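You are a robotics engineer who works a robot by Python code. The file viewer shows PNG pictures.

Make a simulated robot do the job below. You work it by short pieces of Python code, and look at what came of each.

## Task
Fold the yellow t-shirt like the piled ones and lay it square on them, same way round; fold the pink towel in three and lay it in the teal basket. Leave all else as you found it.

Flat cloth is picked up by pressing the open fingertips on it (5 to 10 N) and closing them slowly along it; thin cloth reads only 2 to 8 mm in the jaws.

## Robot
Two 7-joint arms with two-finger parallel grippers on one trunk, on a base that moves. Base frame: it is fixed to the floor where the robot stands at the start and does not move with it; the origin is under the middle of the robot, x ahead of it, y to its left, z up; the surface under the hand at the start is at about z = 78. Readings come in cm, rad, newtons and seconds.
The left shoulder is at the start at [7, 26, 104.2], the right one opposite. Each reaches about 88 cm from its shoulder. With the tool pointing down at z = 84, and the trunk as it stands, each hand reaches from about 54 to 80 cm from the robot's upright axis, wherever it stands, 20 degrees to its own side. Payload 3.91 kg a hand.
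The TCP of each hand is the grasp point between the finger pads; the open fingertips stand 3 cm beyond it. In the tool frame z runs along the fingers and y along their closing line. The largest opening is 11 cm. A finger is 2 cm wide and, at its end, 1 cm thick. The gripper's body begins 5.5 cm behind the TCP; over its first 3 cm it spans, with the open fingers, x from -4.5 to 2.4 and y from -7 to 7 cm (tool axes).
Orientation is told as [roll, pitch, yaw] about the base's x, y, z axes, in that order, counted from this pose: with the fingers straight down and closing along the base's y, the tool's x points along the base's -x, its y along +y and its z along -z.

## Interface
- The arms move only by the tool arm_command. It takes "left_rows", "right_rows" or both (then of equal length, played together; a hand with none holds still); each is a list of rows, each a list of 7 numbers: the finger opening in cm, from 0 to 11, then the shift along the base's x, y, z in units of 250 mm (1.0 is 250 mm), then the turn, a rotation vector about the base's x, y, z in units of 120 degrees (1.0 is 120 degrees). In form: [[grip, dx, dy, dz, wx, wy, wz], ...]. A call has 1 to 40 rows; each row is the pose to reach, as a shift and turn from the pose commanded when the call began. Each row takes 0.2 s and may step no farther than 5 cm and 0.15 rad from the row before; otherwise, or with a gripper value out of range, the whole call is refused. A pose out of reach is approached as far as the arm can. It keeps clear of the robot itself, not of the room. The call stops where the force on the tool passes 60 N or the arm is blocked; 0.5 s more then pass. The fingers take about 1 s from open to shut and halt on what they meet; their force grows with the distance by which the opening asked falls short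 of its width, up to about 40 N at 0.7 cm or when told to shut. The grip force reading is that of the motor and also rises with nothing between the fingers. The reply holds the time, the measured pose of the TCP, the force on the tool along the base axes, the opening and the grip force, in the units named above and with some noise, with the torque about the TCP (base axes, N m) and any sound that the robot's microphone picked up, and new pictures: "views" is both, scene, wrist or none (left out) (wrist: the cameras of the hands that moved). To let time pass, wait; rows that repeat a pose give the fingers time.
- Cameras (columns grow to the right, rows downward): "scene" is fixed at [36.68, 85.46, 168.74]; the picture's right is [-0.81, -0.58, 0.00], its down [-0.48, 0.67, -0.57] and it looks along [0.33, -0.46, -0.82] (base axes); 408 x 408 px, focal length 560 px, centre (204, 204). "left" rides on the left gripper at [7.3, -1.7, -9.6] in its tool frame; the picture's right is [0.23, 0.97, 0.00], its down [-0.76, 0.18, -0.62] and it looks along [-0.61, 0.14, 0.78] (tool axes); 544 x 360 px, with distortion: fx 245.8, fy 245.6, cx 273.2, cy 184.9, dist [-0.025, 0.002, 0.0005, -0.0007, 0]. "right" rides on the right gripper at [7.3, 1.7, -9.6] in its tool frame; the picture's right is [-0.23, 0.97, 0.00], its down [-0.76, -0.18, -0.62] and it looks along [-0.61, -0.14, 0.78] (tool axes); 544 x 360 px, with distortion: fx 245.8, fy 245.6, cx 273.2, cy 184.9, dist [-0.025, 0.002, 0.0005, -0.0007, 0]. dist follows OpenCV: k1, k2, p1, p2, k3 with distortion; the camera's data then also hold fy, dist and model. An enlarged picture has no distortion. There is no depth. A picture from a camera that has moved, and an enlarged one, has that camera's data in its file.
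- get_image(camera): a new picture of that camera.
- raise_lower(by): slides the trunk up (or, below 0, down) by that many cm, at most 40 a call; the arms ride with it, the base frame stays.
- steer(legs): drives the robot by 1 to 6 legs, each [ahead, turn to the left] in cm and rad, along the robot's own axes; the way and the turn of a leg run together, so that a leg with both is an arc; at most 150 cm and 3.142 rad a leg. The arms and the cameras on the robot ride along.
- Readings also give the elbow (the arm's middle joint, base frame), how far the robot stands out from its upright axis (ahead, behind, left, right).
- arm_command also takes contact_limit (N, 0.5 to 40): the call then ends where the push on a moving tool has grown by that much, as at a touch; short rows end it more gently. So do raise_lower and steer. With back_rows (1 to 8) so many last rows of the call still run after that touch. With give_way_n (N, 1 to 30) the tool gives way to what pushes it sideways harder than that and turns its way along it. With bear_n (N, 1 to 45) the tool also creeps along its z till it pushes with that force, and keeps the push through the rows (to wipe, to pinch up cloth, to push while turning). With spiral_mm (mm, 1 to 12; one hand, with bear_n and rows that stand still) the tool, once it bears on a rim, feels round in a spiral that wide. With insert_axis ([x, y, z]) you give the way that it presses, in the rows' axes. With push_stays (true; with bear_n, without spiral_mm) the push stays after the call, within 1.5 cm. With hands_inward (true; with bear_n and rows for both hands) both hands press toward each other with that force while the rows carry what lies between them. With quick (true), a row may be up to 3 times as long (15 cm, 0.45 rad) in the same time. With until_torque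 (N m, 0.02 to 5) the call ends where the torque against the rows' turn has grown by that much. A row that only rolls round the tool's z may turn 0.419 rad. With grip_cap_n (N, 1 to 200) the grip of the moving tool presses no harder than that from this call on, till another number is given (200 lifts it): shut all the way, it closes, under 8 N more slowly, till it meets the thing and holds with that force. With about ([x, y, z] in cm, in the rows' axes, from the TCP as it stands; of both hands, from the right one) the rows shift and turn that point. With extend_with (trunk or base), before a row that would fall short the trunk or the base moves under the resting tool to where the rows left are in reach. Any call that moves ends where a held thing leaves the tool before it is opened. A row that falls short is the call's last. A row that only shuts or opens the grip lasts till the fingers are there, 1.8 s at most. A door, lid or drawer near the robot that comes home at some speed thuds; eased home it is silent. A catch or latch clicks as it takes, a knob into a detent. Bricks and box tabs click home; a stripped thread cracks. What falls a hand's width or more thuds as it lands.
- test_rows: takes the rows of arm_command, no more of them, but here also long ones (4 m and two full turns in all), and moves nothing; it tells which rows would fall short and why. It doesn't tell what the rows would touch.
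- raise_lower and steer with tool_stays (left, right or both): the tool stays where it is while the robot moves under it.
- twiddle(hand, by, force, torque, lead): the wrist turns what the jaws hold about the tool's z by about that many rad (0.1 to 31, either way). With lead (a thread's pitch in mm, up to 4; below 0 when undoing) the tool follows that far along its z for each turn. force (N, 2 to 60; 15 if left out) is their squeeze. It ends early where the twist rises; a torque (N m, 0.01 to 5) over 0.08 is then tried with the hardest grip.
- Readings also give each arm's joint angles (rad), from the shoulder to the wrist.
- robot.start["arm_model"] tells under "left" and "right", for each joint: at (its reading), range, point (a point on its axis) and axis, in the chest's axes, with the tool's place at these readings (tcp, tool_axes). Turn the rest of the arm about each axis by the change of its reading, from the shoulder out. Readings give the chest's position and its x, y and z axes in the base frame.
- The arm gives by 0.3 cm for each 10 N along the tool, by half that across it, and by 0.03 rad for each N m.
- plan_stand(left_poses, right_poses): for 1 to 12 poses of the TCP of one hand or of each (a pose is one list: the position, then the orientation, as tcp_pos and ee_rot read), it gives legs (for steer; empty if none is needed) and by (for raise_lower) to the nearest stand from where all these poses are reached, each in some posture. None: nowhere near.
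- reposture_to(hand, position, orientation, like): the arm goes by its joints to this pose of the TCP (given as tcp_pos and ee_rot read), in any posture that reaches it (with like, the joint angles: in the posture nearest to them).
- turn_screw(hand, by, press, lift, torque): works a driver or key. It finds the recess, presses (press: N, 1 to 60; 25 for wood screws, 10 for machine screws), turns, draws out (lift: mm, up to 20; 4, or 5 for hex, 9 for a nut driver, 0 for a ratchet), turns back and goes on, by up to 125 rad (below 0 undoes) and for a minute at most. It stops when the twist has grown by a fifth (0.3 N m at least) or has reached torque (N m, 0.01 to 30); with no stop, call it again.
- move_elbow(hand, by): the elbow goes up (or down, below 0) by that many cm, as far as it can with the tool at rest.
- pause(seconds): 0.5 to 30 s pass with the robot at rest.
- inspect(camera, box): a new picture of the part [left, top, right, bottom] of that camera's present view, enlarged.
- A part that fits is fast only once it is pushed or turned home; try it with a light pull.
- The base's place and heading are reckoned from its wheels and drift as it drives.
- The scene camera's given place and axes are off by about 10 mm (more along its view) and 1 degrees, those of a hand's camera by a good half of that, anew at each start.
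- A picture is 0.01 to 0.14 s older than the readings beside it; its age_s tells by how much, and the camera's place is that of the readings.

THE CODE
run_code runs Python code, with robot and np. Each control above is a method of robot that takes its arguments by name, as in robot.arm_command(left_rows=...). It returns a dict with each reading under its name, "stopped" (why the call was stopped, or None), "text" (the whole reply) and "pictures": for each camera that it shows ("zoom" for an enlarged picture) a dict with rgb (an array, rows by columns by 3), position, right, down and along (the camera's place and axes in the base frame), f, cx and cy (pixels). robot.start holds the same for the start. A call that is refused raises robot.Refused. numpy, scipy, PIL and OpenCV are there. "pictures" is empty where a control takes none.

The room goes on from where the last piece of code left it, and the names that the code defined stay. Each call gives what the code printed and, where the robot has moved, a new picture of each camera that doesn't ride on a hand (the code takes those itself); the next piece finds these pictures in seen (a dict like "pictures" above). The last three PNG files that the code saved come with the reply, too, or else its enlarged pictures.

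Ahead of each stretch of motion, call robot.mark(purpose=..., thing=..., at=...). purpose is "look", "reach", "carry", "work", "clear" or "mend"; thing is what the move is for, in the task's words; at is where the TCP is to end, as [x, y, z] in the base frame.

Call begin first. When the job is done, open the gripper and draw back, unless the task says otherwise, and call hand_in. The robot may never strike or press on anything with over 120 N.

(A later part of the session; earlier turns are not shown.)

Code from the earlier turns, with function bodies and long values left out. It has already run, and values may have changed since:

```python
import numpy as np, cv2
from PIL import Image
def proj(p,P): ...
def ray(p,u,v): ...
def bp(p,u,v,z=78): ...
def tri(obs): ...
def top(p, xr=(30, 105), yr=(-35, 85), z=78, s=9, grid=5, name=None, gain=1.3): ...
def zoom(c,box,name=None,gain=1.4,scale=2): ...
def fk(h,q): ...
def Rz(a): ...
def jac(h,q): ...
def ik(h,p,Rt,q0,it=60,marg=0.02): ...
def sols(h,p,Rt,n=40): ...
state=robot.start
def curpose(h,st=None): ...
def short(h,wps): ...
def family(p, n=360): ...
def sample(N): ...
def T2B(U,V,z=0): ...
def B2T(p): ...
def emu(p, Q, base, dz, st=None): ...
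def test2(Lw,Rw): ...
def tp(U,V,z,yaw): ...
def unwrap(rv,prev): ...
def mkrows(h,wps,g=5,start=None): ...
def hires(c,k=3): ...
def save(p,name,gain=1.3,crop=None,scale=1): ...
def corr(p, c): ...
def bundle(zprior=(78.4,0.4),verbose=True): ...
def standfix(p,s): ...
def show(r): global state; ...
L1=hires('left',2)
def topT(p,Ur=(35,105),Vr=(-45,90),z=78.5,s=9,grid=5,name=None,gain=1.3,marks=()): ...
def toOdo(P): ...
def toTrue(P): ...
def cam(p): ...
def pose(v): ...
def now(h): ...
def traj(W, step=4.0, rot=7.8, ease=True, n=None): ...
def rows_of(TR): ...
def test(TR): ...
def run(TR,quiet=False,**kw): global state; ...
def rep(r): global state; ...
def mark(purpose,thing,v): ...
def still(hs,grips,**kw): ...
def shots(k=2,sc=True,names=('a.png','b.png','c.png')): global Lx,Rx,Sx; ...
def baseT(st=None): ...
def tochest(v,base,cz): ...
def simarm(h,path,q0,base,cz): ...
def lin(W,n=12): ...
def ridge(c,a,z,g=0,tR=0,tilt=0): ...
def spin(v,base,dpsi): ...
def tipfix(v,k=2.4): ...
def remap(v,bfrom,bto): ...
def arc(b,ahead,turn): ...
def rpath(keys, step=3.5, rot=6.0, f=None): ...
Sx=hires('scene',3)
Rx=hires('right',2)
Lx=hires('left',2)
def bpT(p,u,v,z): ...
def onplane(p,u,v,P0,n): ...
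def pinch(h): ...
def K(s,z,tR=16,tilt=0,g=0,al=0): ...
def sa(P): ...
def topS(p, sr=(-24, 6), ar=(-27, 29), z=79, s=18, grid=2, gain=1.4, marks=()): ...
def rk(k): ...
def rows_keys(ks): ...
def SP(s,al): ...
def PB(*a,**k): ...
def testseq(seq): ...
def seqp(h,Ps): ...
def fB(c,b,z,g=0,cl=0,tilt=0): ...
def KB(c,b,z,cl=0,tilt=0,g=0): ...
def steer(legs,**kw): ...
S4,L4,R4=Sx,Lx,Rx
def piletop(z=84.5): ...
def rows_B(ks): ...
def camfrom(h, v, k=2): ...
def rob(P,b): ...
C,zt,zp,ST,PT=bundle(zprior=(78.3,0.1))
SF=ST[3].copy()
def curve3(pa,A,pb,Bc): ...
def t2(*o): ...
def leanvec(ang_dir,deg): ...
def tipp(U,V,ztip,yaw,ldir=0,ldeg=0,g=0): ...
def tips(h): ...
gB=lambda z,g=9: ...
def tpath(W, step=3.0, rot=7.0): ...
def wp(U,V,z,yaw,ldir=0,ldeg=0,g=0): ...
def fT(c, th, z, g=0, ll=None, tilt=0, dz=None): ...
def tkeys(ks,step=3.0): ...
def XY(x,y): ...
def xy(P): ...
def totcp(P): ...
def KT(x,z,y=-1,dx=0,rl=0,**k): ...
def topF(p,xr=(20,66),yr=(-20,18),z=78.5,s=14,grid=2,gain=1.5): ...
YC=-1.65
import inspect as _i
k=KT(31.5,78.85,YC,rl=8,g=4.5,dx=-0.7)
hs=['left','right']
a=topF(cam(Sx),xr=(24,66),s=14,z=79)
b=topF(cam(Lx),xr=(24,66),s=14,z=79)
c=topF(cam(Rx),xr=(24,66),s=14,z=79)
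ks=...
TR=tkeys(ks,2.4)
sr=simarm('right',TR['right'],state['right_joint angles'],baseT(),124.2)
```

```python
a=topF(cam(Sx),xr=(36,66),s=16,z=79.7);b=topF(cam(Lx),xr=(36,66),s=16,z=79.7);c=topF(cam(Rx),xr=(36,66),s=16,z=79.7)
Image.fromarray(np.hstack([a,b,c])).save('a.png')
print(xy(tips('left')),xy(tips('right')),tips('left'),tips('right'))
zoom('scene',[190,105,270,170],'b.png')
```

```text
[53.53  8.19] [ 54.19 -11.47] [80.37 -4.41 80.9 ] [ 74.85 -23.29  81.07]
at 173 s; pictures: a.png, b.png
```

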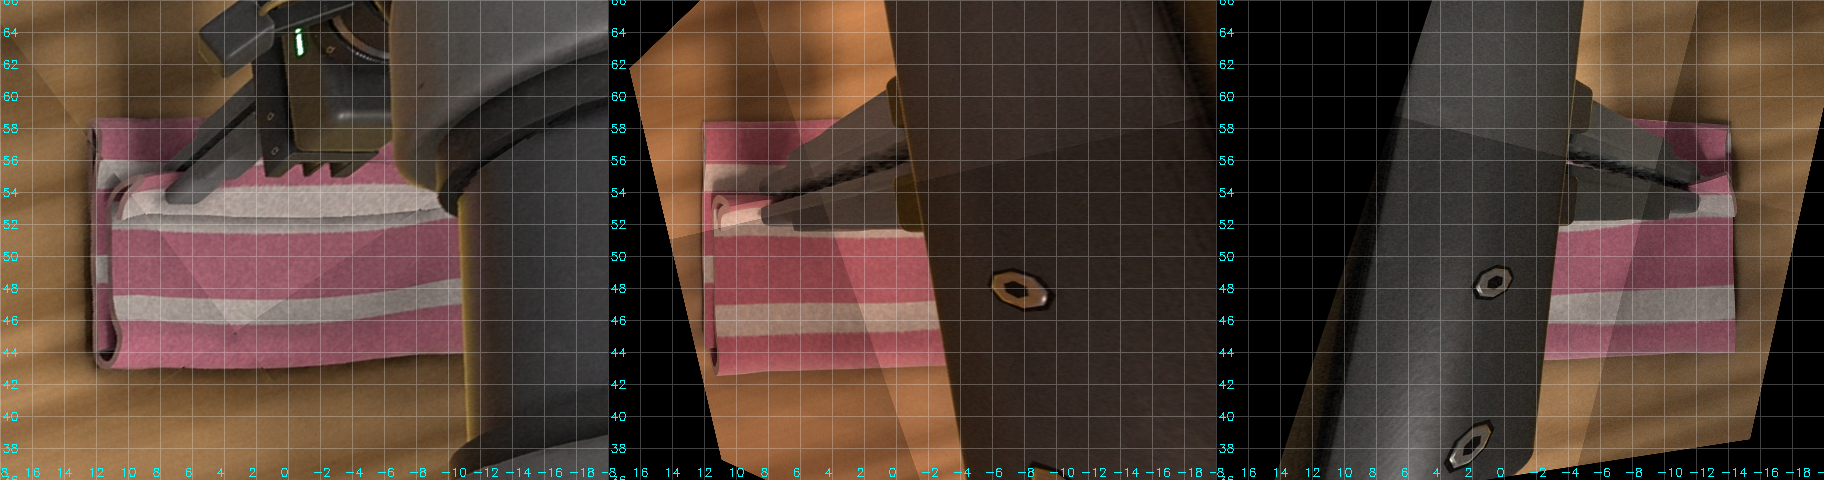

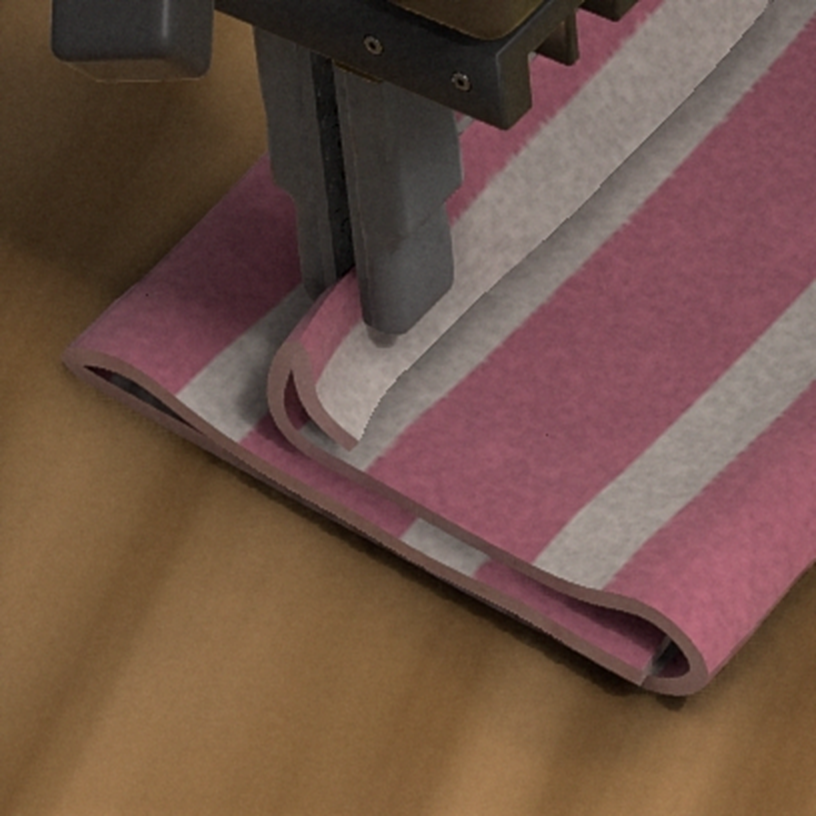

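```python
k0=KT(53.3,80.8,YC,rl=17,tilt=-8,dx=0)
T0=tkeys([k0]); 
def seg(ks,ns):
    # straight pieces between tip keys, ns rows each
    out={h:[] for h in('left','right')}
    for i,n in enumerate(ns):
        for j in range(1,n+1):
            P={h:np.array(ks[i][h],float)*(1-j/n)+np.array(ks[i+1][h],float)*j/n for h in out}
            Q=totcp(P)
            for h in out: out[h].append(Q[h])
    return {h:np.array(out[h]) for h in out}
ks=[k0,KT(53.3,80.8,YC,rl=17,tilt=-8,g=3.0),KT(53.5,80.8,YC,rl=17,tilt=-8,g=3.0),KT(56.2,80.9,YC,rl=16,tilt=-6,g=3.0),KT(58.8,81.3,YC,rl=14,tilt=-4,g=3.0),KT(58.6,82.6,YC,rl=11,tilt=-5,g=4.8),KT(57.1,82.0,YC,rl=8,tilt=-7,g=6)]
T1=seg(ks,[1,2,2,2,2,2])
print(test({h:np.vstack([T0[h],T1[h]]) for h in hs}))
sr=simarm('right',np.vstack([T0['right'],T1['right']]),state['right_joint angles'],baseT(),124.2); print(sr[:,9].round(1),sr[:,3].round(2))
```

```text
every row is in reach
[-26.5 -26.8 -26.8 -26.8 -26.7 -26.4 -26.1 -26.1 -26.1 -27.1 -28.1 -29.1 -30.1] [1.13 1.15 1.15 1.14 1.13 1.09 1.04 1.   0.96 1.   1.03 1.06 1.1 ]
at 173 s; pictures: scene
```

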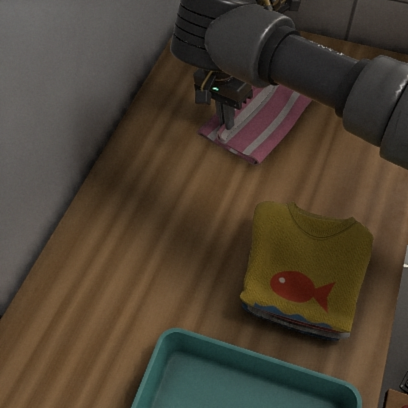

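```python
mark('work','pink towel',totcp(ks[-1])['left'])
r=run({h:np.vstack([T0[h],T1[h]]) for h in hs})
shots()
```

```text
t 176.8 stopped None base [25.31, 10.99, -0.021] chest z 124.19
left [  84.11   -5.71   85.02 -108.09    2.35    6.83] F [0.0, 0.6, -0.2] open 5.98 gf 0.2
    q [1.536, -0.026, -2.101, 1.047, -1.143, 0.337, 1.11] elbow T [ 76.68  12.52 121.3 ]
right [  78.05  -23.91   84.93 -288.35   -5.27    9.3 ] F [0.3, 0.4, 0.2] open 5.98 gf 0.1
    q [1.573, -0.014, -2.21, 1.101, -1.171, 0.34, 1.159] elbow T [ 63.19 -30.84 122.4 ]
["left joints allow a turn about the tool's z of: [4.363, -2.094]", "right joints allow a turn about the tool's z of: [1.92, -4.363]"]
at 177 s; pictures: scene, a.png, b.png, c.png
```

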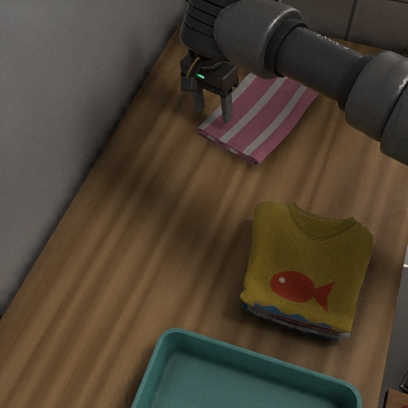

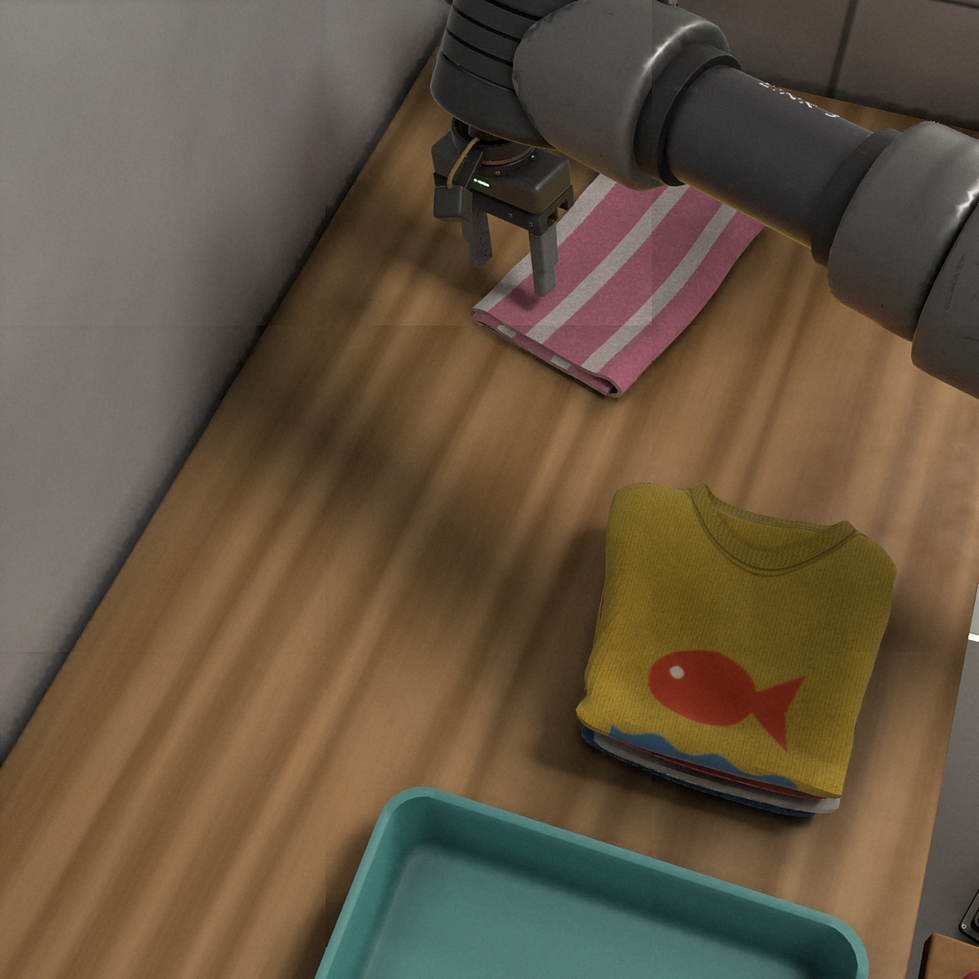

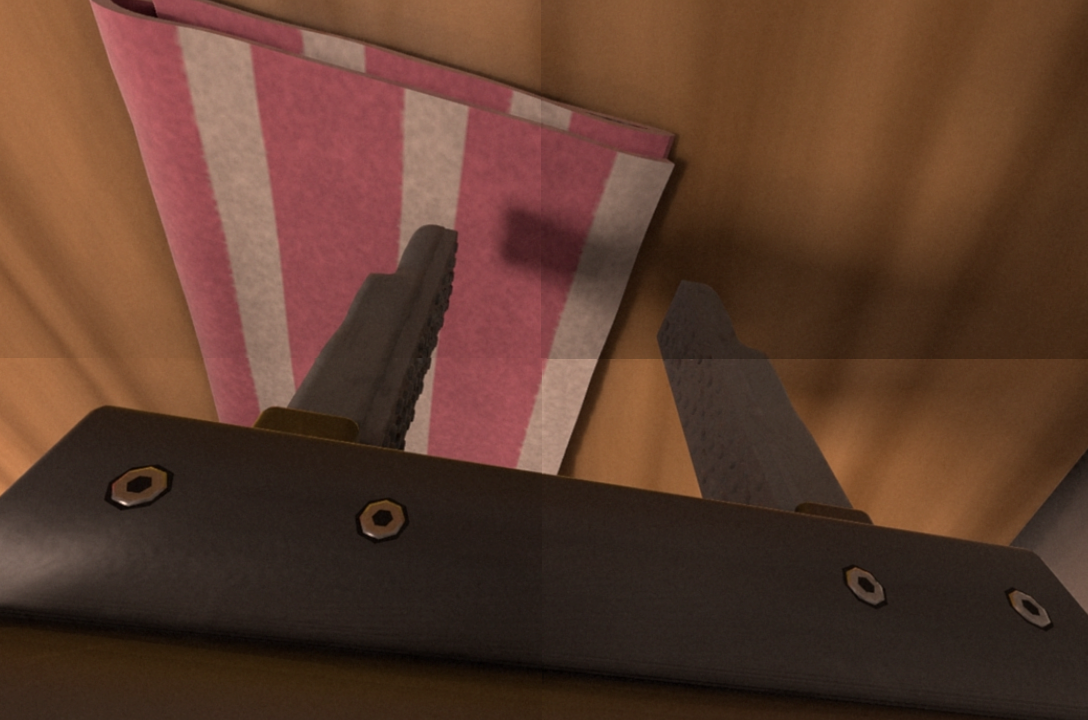

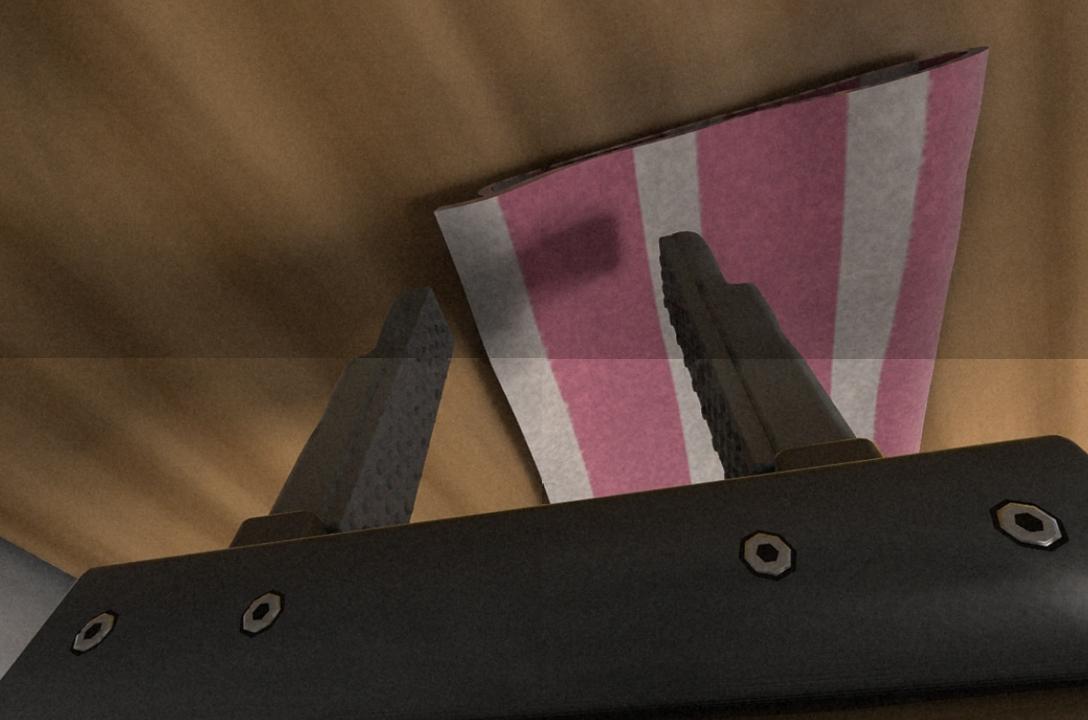

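```python
a=topF(cam(Sx),xr=(36,66),s=16,z=79.4);b=topF(cam(Lx),xr=(36,66),s=16,z=79.4);c=topF(cam(Rx),xr=(36,66),s=16,z=79.4)
Image.fromarray(np.hstack([a,b,c])).save('a.png')
print(xy(tips('left')),xy(tips('right')),tips('left'),tips('right'))
a=topT(cam(Sx),(38,80),(36,70),z=86,s=18,grid=2);b=topT(cam(Sx),(38,80),(36,70),z=78.6,s=18,grid=2)
Image.fromarray(np.hstack([a,b])).save('b.png')
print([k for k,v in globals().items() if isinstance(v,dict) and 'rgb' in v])
print(state['stands out'])
```

```text
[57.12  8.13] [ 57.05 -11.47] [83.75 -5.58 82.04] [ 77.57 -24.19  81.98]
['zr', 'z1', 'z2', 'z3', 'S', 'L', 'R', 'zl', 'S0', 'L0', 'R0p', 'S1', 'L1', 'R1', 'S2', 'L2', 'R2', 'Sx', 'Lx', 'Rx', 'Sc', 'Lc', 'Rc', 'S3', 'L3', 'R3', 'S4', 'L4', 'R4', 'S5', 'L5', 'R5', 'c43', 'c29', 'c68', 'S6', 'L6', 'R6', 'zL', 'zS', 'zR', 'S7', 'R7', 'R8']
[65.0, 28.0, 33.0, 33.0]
at 177 s; pictures: a.png, b.png
```

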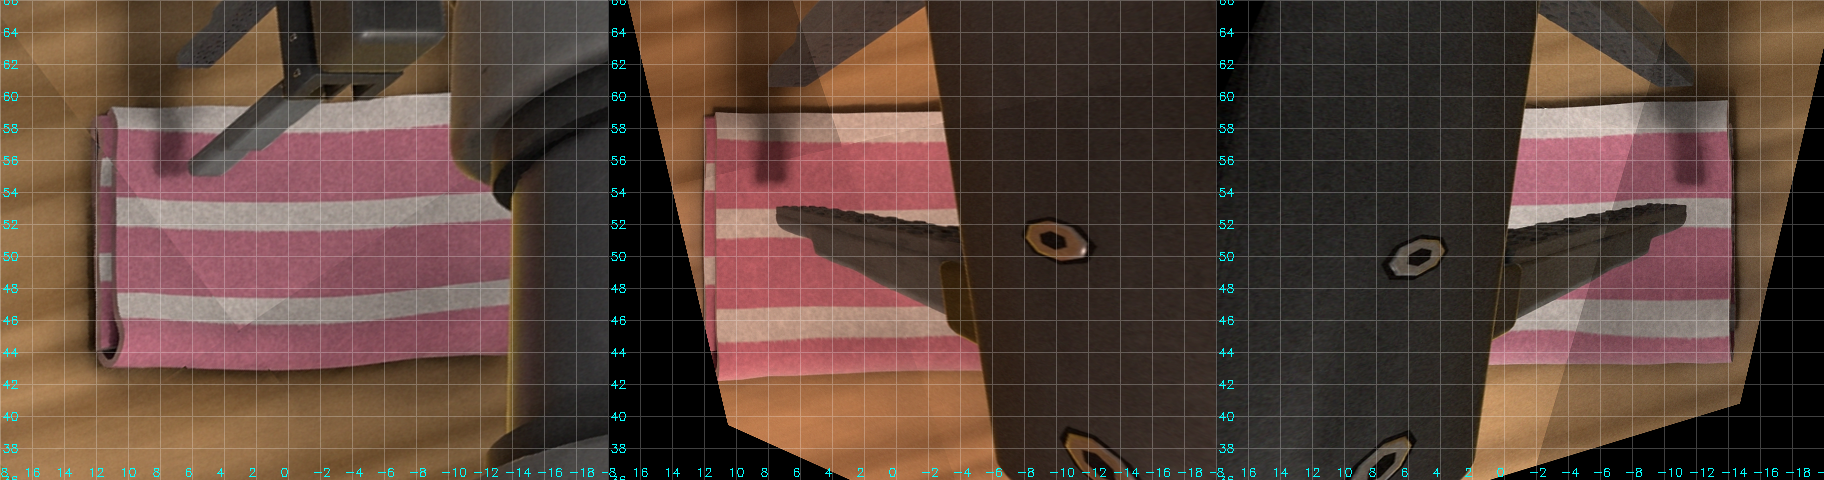

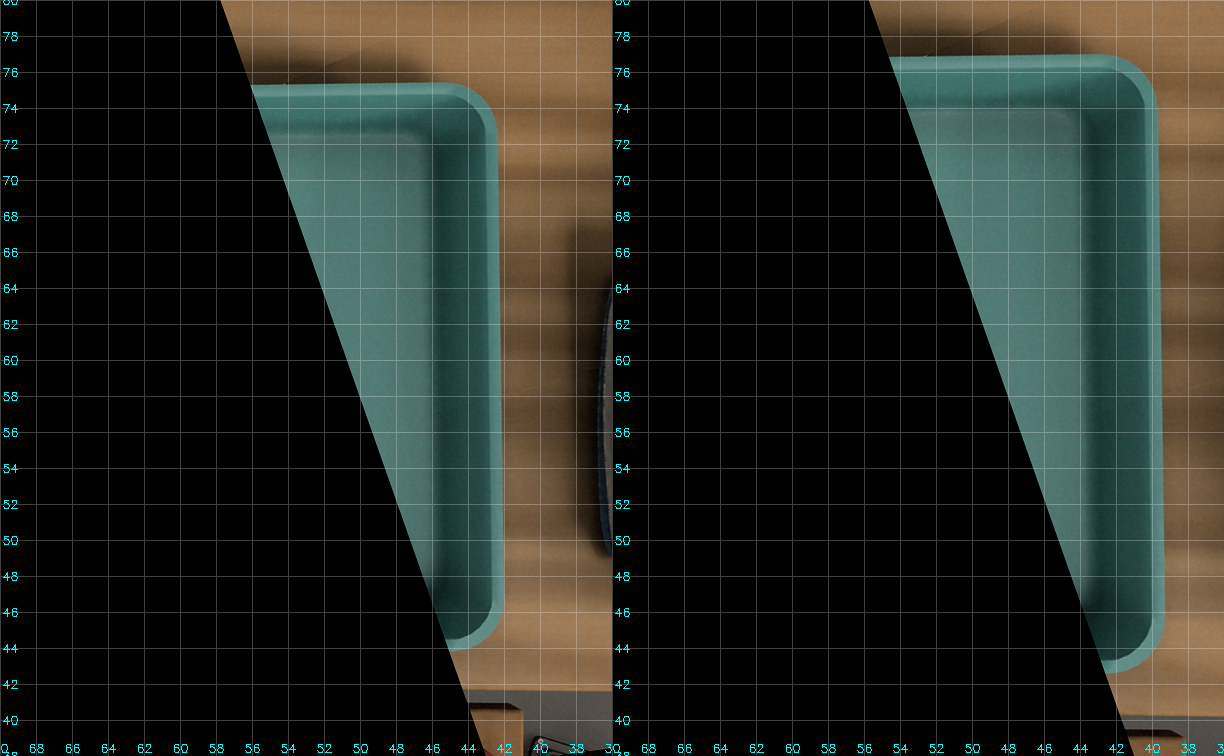

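```python
ims=[]
for n in ['L','L0','L1','L2','Lc','L3','L4','L5','L6']:
    p=globals()[n]; im=cv2.resize(p['rgb'],(544,360)); cv2.putText(im,n,(5,25),0,.8,(0,255,0),2); ims.append(im)
Image.fromarray(np.vstack([np.hstack(ims[i:i+3]) for i in(0,3,6)])).save('a.png')
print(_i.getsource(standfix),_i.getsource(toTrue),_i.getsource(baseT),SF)
```

```text
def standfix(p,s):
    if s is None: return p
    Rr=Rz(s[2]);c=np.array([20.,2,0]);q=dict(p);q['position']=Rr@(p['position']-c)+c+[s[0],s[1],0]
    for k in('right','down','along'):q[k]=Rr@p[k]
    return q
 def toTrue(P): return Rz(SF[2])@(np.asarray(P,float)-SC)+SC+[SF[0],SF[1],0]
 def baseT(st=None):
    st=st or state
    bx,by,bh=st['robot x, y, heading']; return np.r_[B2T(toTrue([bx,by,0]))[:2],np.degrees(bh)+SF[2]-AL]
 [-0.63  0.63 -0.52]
at 177 s; pictures: a.png
```

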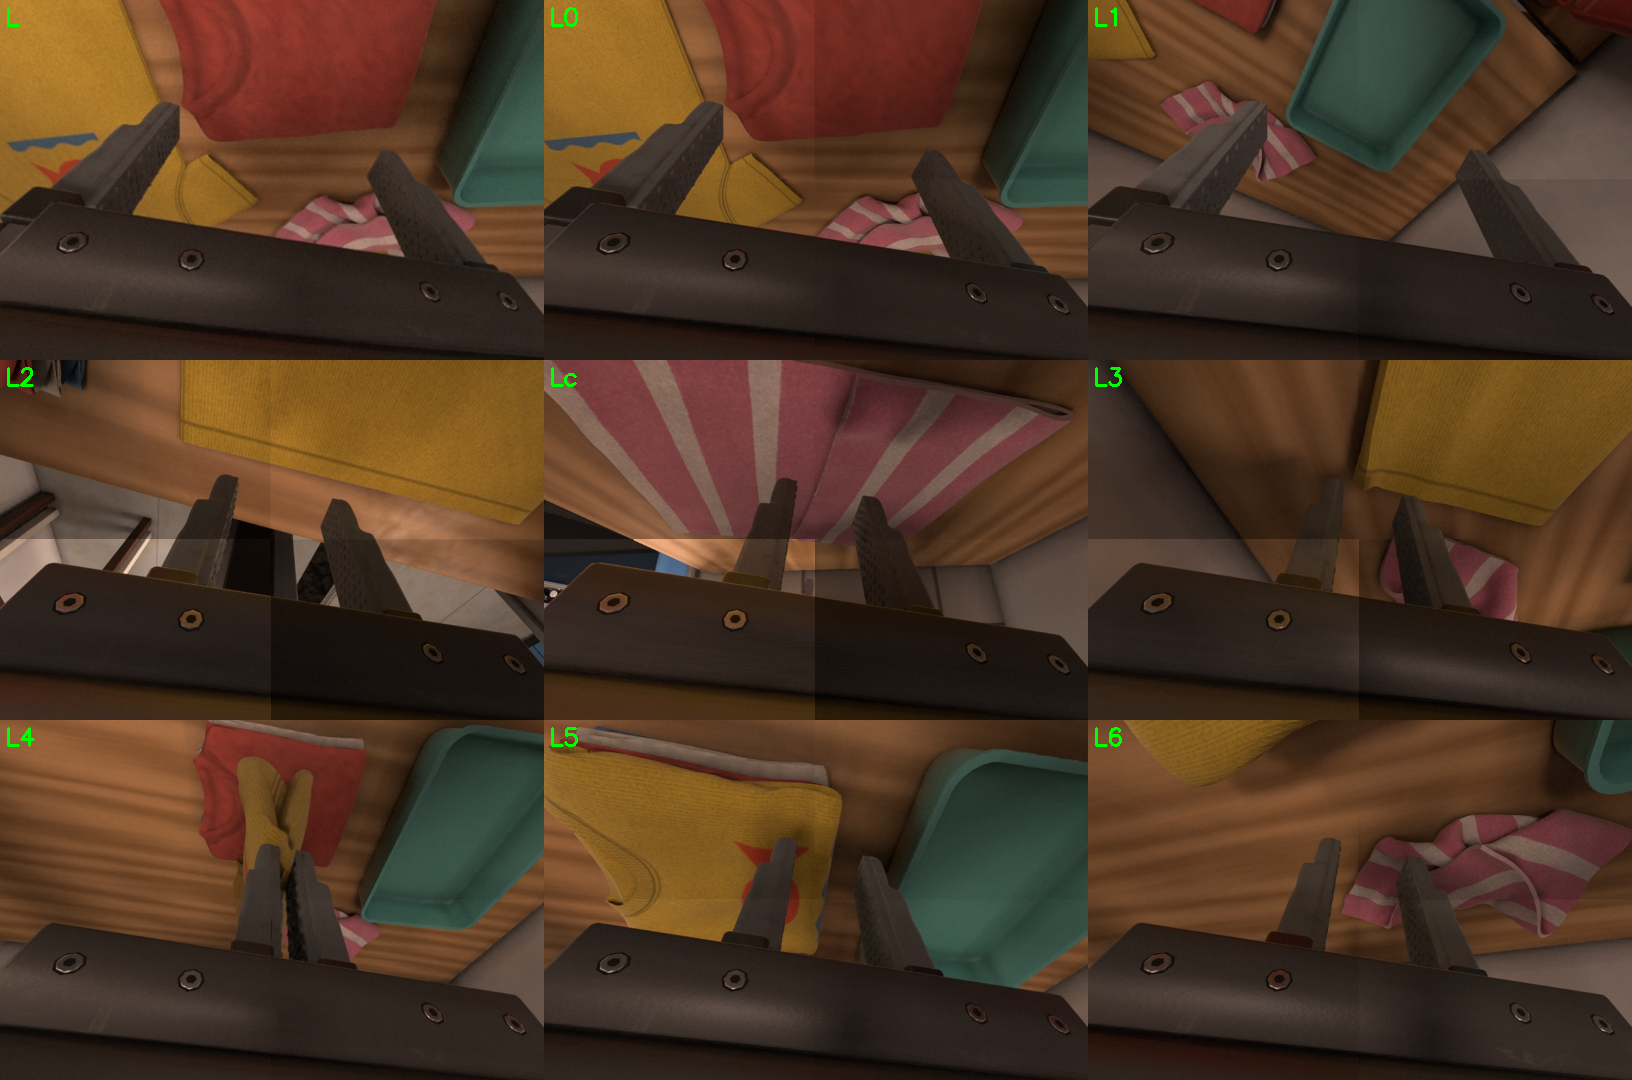

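```python
q1=corr(L1,C['left']);q4=cam(L4)
ims=[topT(q,(38,80),(36,70),z=z,s=14,grid=2,gain=2) for q in(q1,q4) for z in(86,78.6)]
Image.fromarray(np.hstack(ims)).save('a.png')
print(B2T(q1['position']),B2T(q4['position']),B2T(cam(Sx)['position']))
```

```text
[ 51.68  44.17 127.02] [ 43.11  21.61 118.9 ] [ 57.7   72.72 169.58]
at 177 s; pictures: a.png
```

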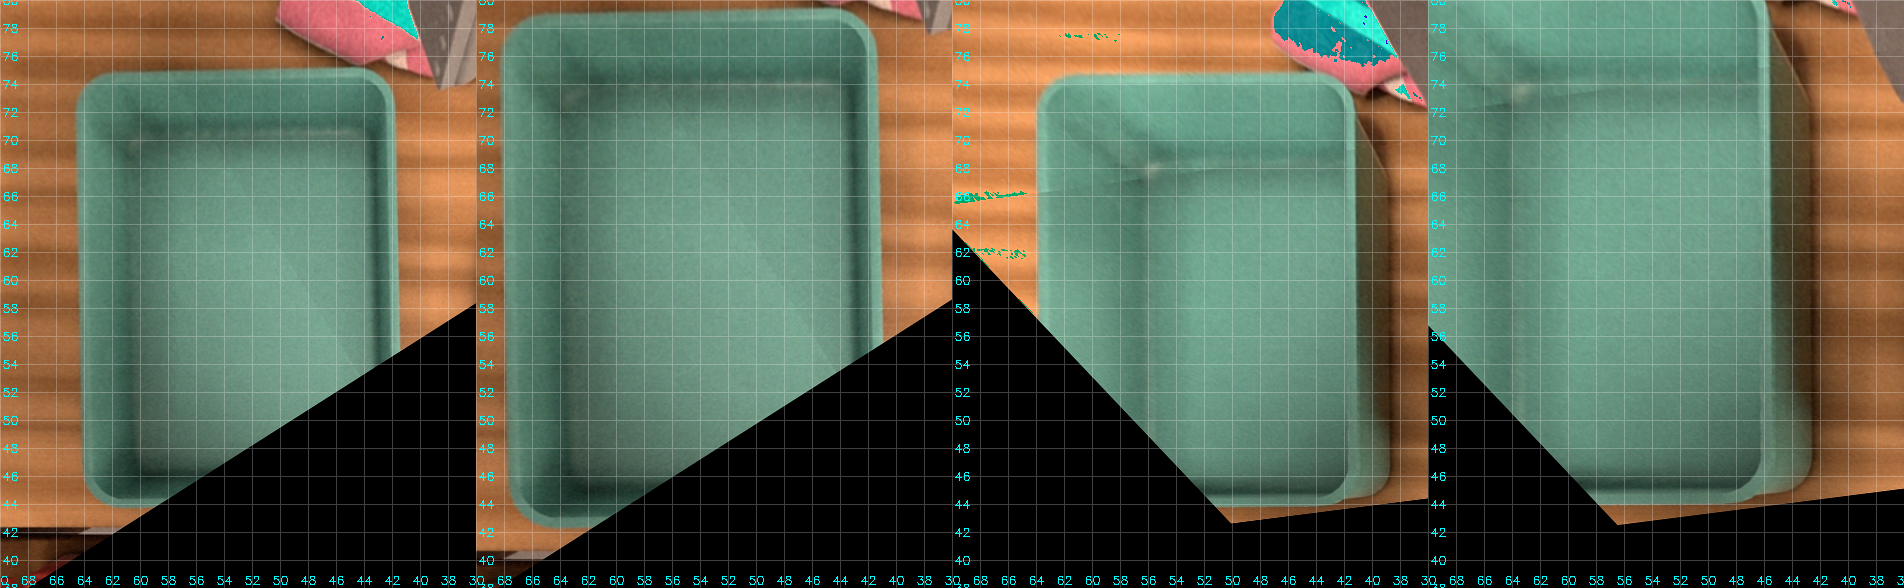

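```python
BU=59.4
def BK(V,z,U=None,rl=0,g=0,th=180,**k):
    P=fT([BU if U is None else U,V],th,z,g=g,**k); P['right'][4:6]=np.array(P['right'][4:6])+leanvec(th,rl); return P
b0=baseT()
for psi in(50,58,65,72):
    b=np.array([b0[0],b0[1],psi])
    for tl in(0,8):
        seq=[(totcp(KT(50,92,YC,rl=8,tilt=-3)),None,0),(totcp(BK(46.5,102,tilt=tl)),b,0),(totcp(BK(46.5,91,tilt=tl)),b,0),(totcp(BK(52,85,tilt=tl)),b,0),(totcp(BK(56.5,79.6,tilt=tl)),b,0),(totcp(BK(58.5,80.5,tilt=tl)),b,0),(totcp(BK(55,95,tilt=tl)),b,0)]
        print(psi,tl,testseq(seq)[:400])
```

```text
50 0 right hand would fall short: row 5, 6, 7 (row 5: joint 2, 3 at its end ; short by 4.3 cm and 0.0 rad)
50 8 right hand would fall short: row 6 (row 6: joint 2, 3 at its end ; short by 1.8 cm and 0.0 rad)
58 0 right hand would fall short: row 6 (row 6: joint 3 at its end ; short by 1.8 cm and 0.0 rad)
58 8 every row is in reach
65 0 every row is in reach
65 8 every row is in reach
72 0 every row is in reach
72 8 every row is in reach
at 177 s; pictures: scene
```

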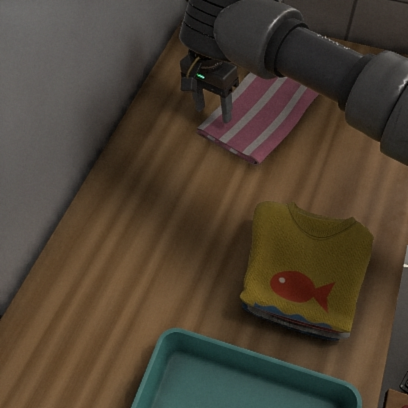

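```python
save(L1,'a.png')
b=np.array([b0[0],b0[1],65.])
lift=tkeys([KT(57,79,YC,rl=8,tilt=-7,g=0),KT(53,87,YC,rl=10,tilt=-4),KT(49,95,YC,rl=12),KT(48,102,YC,rl=12)])
for h in hs:
    s=simarm(h,lift[h],state[h+'_joint angles'],b0,124.2); print(h,'lift',s[-1].round(1),s[:,9].min())
    st=remap(lift[h][-1],b0,b); print(st)
    ps=[st]+[totcp(k)[h] for k in(BK(46.5,102),BK(46.5,91),BK(52,85),BK(56.5,79.6),BK(58.5,80.5),BK(55,95))]
    path=np.vstack([np.linspace(ps[i],ps[i+1],6)[1:] for i in range(len(ps)-1)])
    s2=simarm(h,np.vstack([st,path]),s[-1,:7],b,124.2); print(s2[::5].round(1))
ims=[]
for n in ['R','R0p','R1','R2','Rc','R3','R4','R5','R6']:
    p=globals()[n]; im=cv2.resize(p['rgb'],(544,360)); cv2.putText(im,n,(5,25),0,.8,(0,255,0),2); ims.append(im)
Image.fromarray(np.vstack([np.hstack(ims[i:i+3]) for i in(0,3,6)])).save('b.png')
```

```text
left lift [  1.9   0.2  -1.8   1.8  -1.3   0.3   1.6   0.   76.9  20.7 135.6] 11.95182299805677
[ 40.65  51.25 105.   -25.97   0.     0.     0.  ]
[[  1.9   0.2  -1.8   1.8  -1.3   0.3   1.6   0.   17.7  56.2 135.6]
 [  1.9  -0.1  -1.7   1.6  -1.4   0.3   2.1   0.   26.6  52.2 134.6]
 [  1.7  -0.1  -1.9   1.5  -1.3   0.1   2.1   0.   27.9  53.  127.1]
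 [  1.6  -0.1  -2.    1.3  -1.2   0.1   1.9   0.   27.7  53.2 123.2]
 [  1.5  -0.1  -2.1   1.   -1.1   0.2   1.7   0.   28.6  52.2 119.4]
 [  1.5  -0.1  -2.1   1.   -1.1   0.2   1.6   0.   28.8  52.2 119.9]
 [  1.8  -0.   -1.9   1.3  -1.3   0.3   1.8   0.   26.4  53.5 130. ]]
right lift [  2.    0.1  -1.9   1.8  -1.4   0.3   1.6   0.   59.  -35.1 137.9] -35.072414120996584
[  57.71   42.94  104.93 -205.97   -5.26  -10.79    0.  ]
[[  2.    0.1  -1.9   1.8  -1.4   0.3   1.6   0.   70.5  30.9 137.9]
 [  2.    0.4  -2.    1.6  -1.3   0.3   0.8   0.   78.8  25.1 137. ]
 [  1.8   0.4  -2.1   1.6  -1.1   0.2   0.8   0.   79.3  27.1 129.9]
 [  1.6   0.2  -2.1   1.2  -1.1   0.2   0.6   0.   74.8  31.3 125. ]
 [  1.5   0.   -2.3   0.8  -1.    0.4   0.5   0.   68.6  34.4 119.4]
 [  1.5  -0.   -2.3   0.6  -1.    0.5   0.4   0.   65.5  35.4 118.6]
 [  1.8   0.2  -2.1   1.1  -1.2   0.4   0.6   0.   72.8  31.8 130.8]]
at 177 s; pictures: a.png, b.png
```

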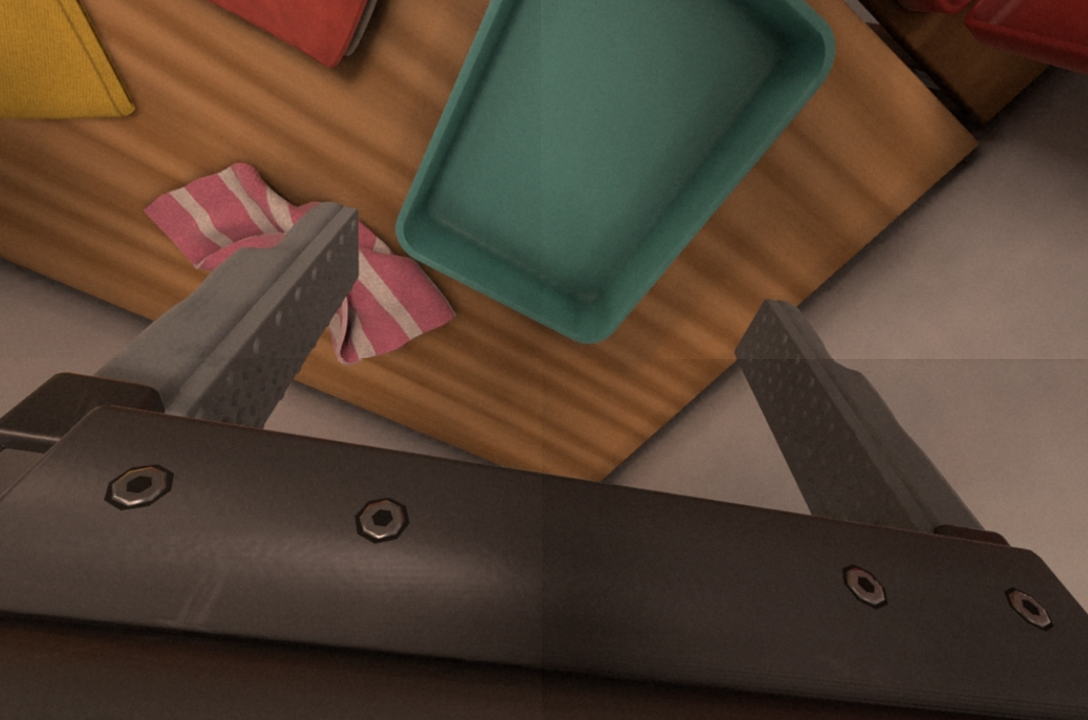

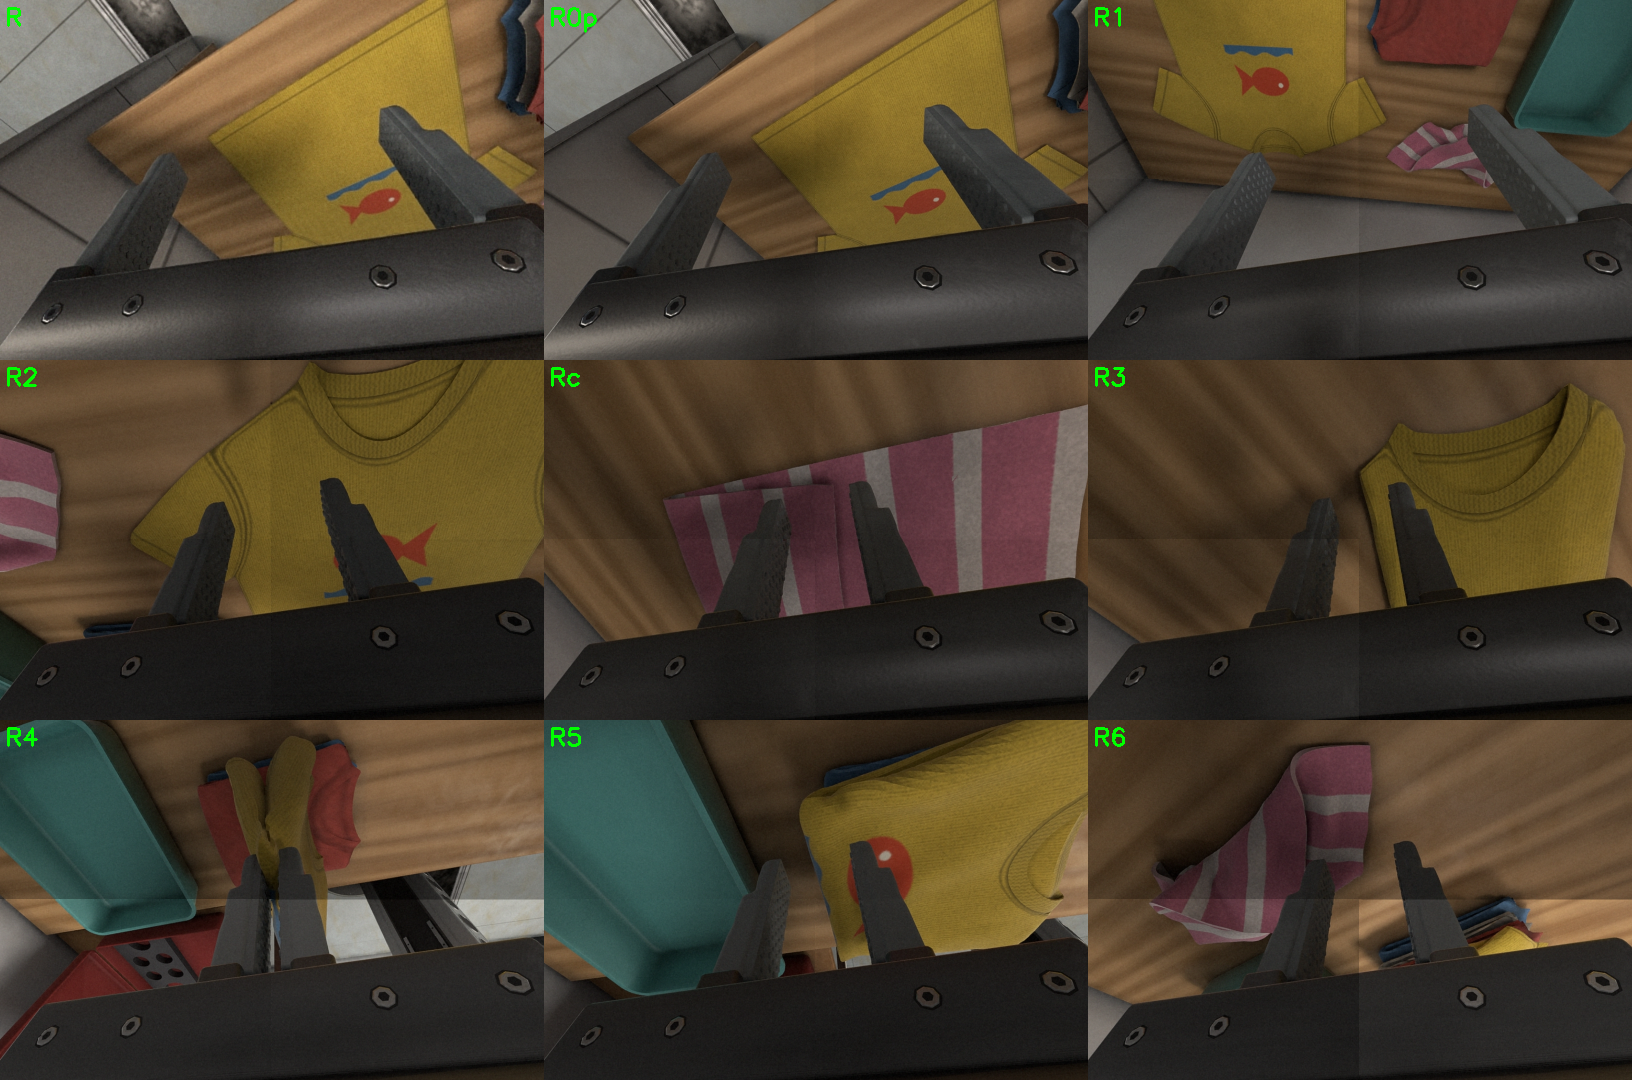

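```python
save(R4,'a.png')
for z in(70,80,90,100,110):
    print(z,[np.round(bpT(q1,u,v,z)[:2],1) for u,v in((970,38),(1085,68),(905,5))],[np.round(bpT(cam(R4),u,v,z)[:2],1) for u,v in((200,470),(5,625),(440,388),(230,452))])
print(B2T(cam(R4)['position']))
```

```text
70 [array([34.1, 80.5]), array([29.4, 92.5]), array([35.9, 73. ])] [array([23.8, 88.6]), array([-15.8, 171.8]), array([31.7, 45.3]), array([26.6, 81.2])]
80 [array([37.2, 74.1]), array([33.3, 84. ]), array([38.6, 67.9])] [array([33.6, 74.8]), array([  2.1, 140.9]), array([39.9, 40.3]), array([35.8, 68.9])]
90 [array([40.2, 67.8]), array([37.2, 75.5]), array([41.4, 62.9])] [array([43.4, 60.9]), array([ 20., 110.]), array([48.1, 35.4]), array([45.1, 56.6])]
100 [array([43.3, 61.4]), array([41.1, 67.1]), array([44.2, 57.8])] [array([53.2, 47.1]), array([38. , 79.2]), array([56.3, 30.4]), array([54.3, 44.2])]
110 [array([46.4, 55. ]), array([45. , 58.6]), array([47. , 52.8])] [array([63.1, 33.3]), array([55.9, 48.3]), array([64.5, 25.4]), array([63.5, 31.9])]
[ 71.7   21.05 118.82]
at 177 s; pictures: a.png
```

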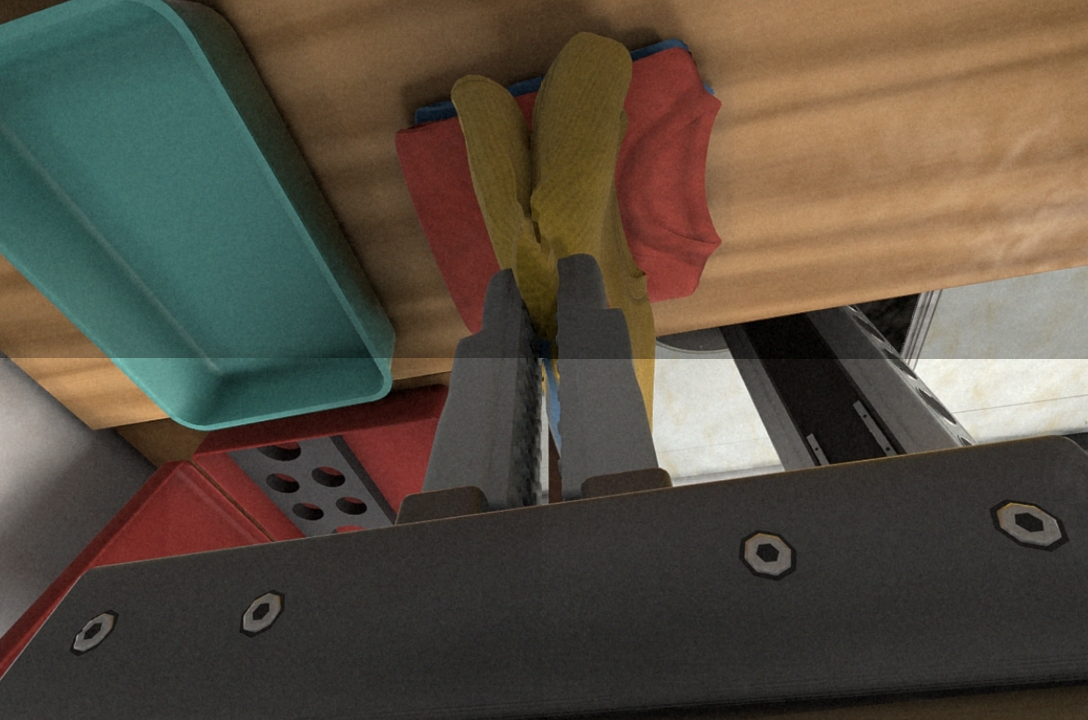

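```python
YC=-1.35
k=KT(57.25,79.6,YC,rl=7,tilt=-6,g=6,dx=-0.6)
TR=tkeys([k]); print(len(TR['left']),test(TR))
mark('reach','pink towel',totcp(k)['left'])
r=run(TR,quiet=True)
r=still(hs,[6]*6,bear_n=7)
Lp=hires('left',2);Rp=hires('right',2);save(Lp,'b.png');save(Rp,'c.png');print(tips('left'),tips('right'))
zoom('scene',[185,95,265,165],'a.png')
```

```text
3 every row is in reach
t 179.8 stopped None base [25.31, 10.99, -0.021] chest z 124.19
left [  83.6    -5.17   81.58 -108.1     1.8     5.86] F [1.1, 0.3, 5.2] open 5.98 gf 0.1
    q [1.487, -0.023, -2.147, 1.054, -1.066, 0.293, 1.133] elbow T [ 76.55  12.77 119.3 ]
right [  78.23  -23.75   81.65 -288.49   -4.56    7.9 ] F [1.1, 0.6, 4.4] open 5.98 gf 0.0
    q [1.508, -0.021, -2.224, 1.045, -1.119, 0.302, 1.145] elbow T [ 63.08 -30.49 119.9 ]
['left_mean force: [0.57, 0.47, 1.78]', 'right_mean force: [0.75, 0.63, 1.59]', "left joints allow a turn about the tool's z of: [4.363, -2.094]", "right joints allow a turn about the tool's z of: [2.094, -4.363]"]
[83.29 -5.08 78.6 ] [ 77.82 -23.98  78.69]
at 180 s; pictures: scene, b.png, c.png, a.png
```

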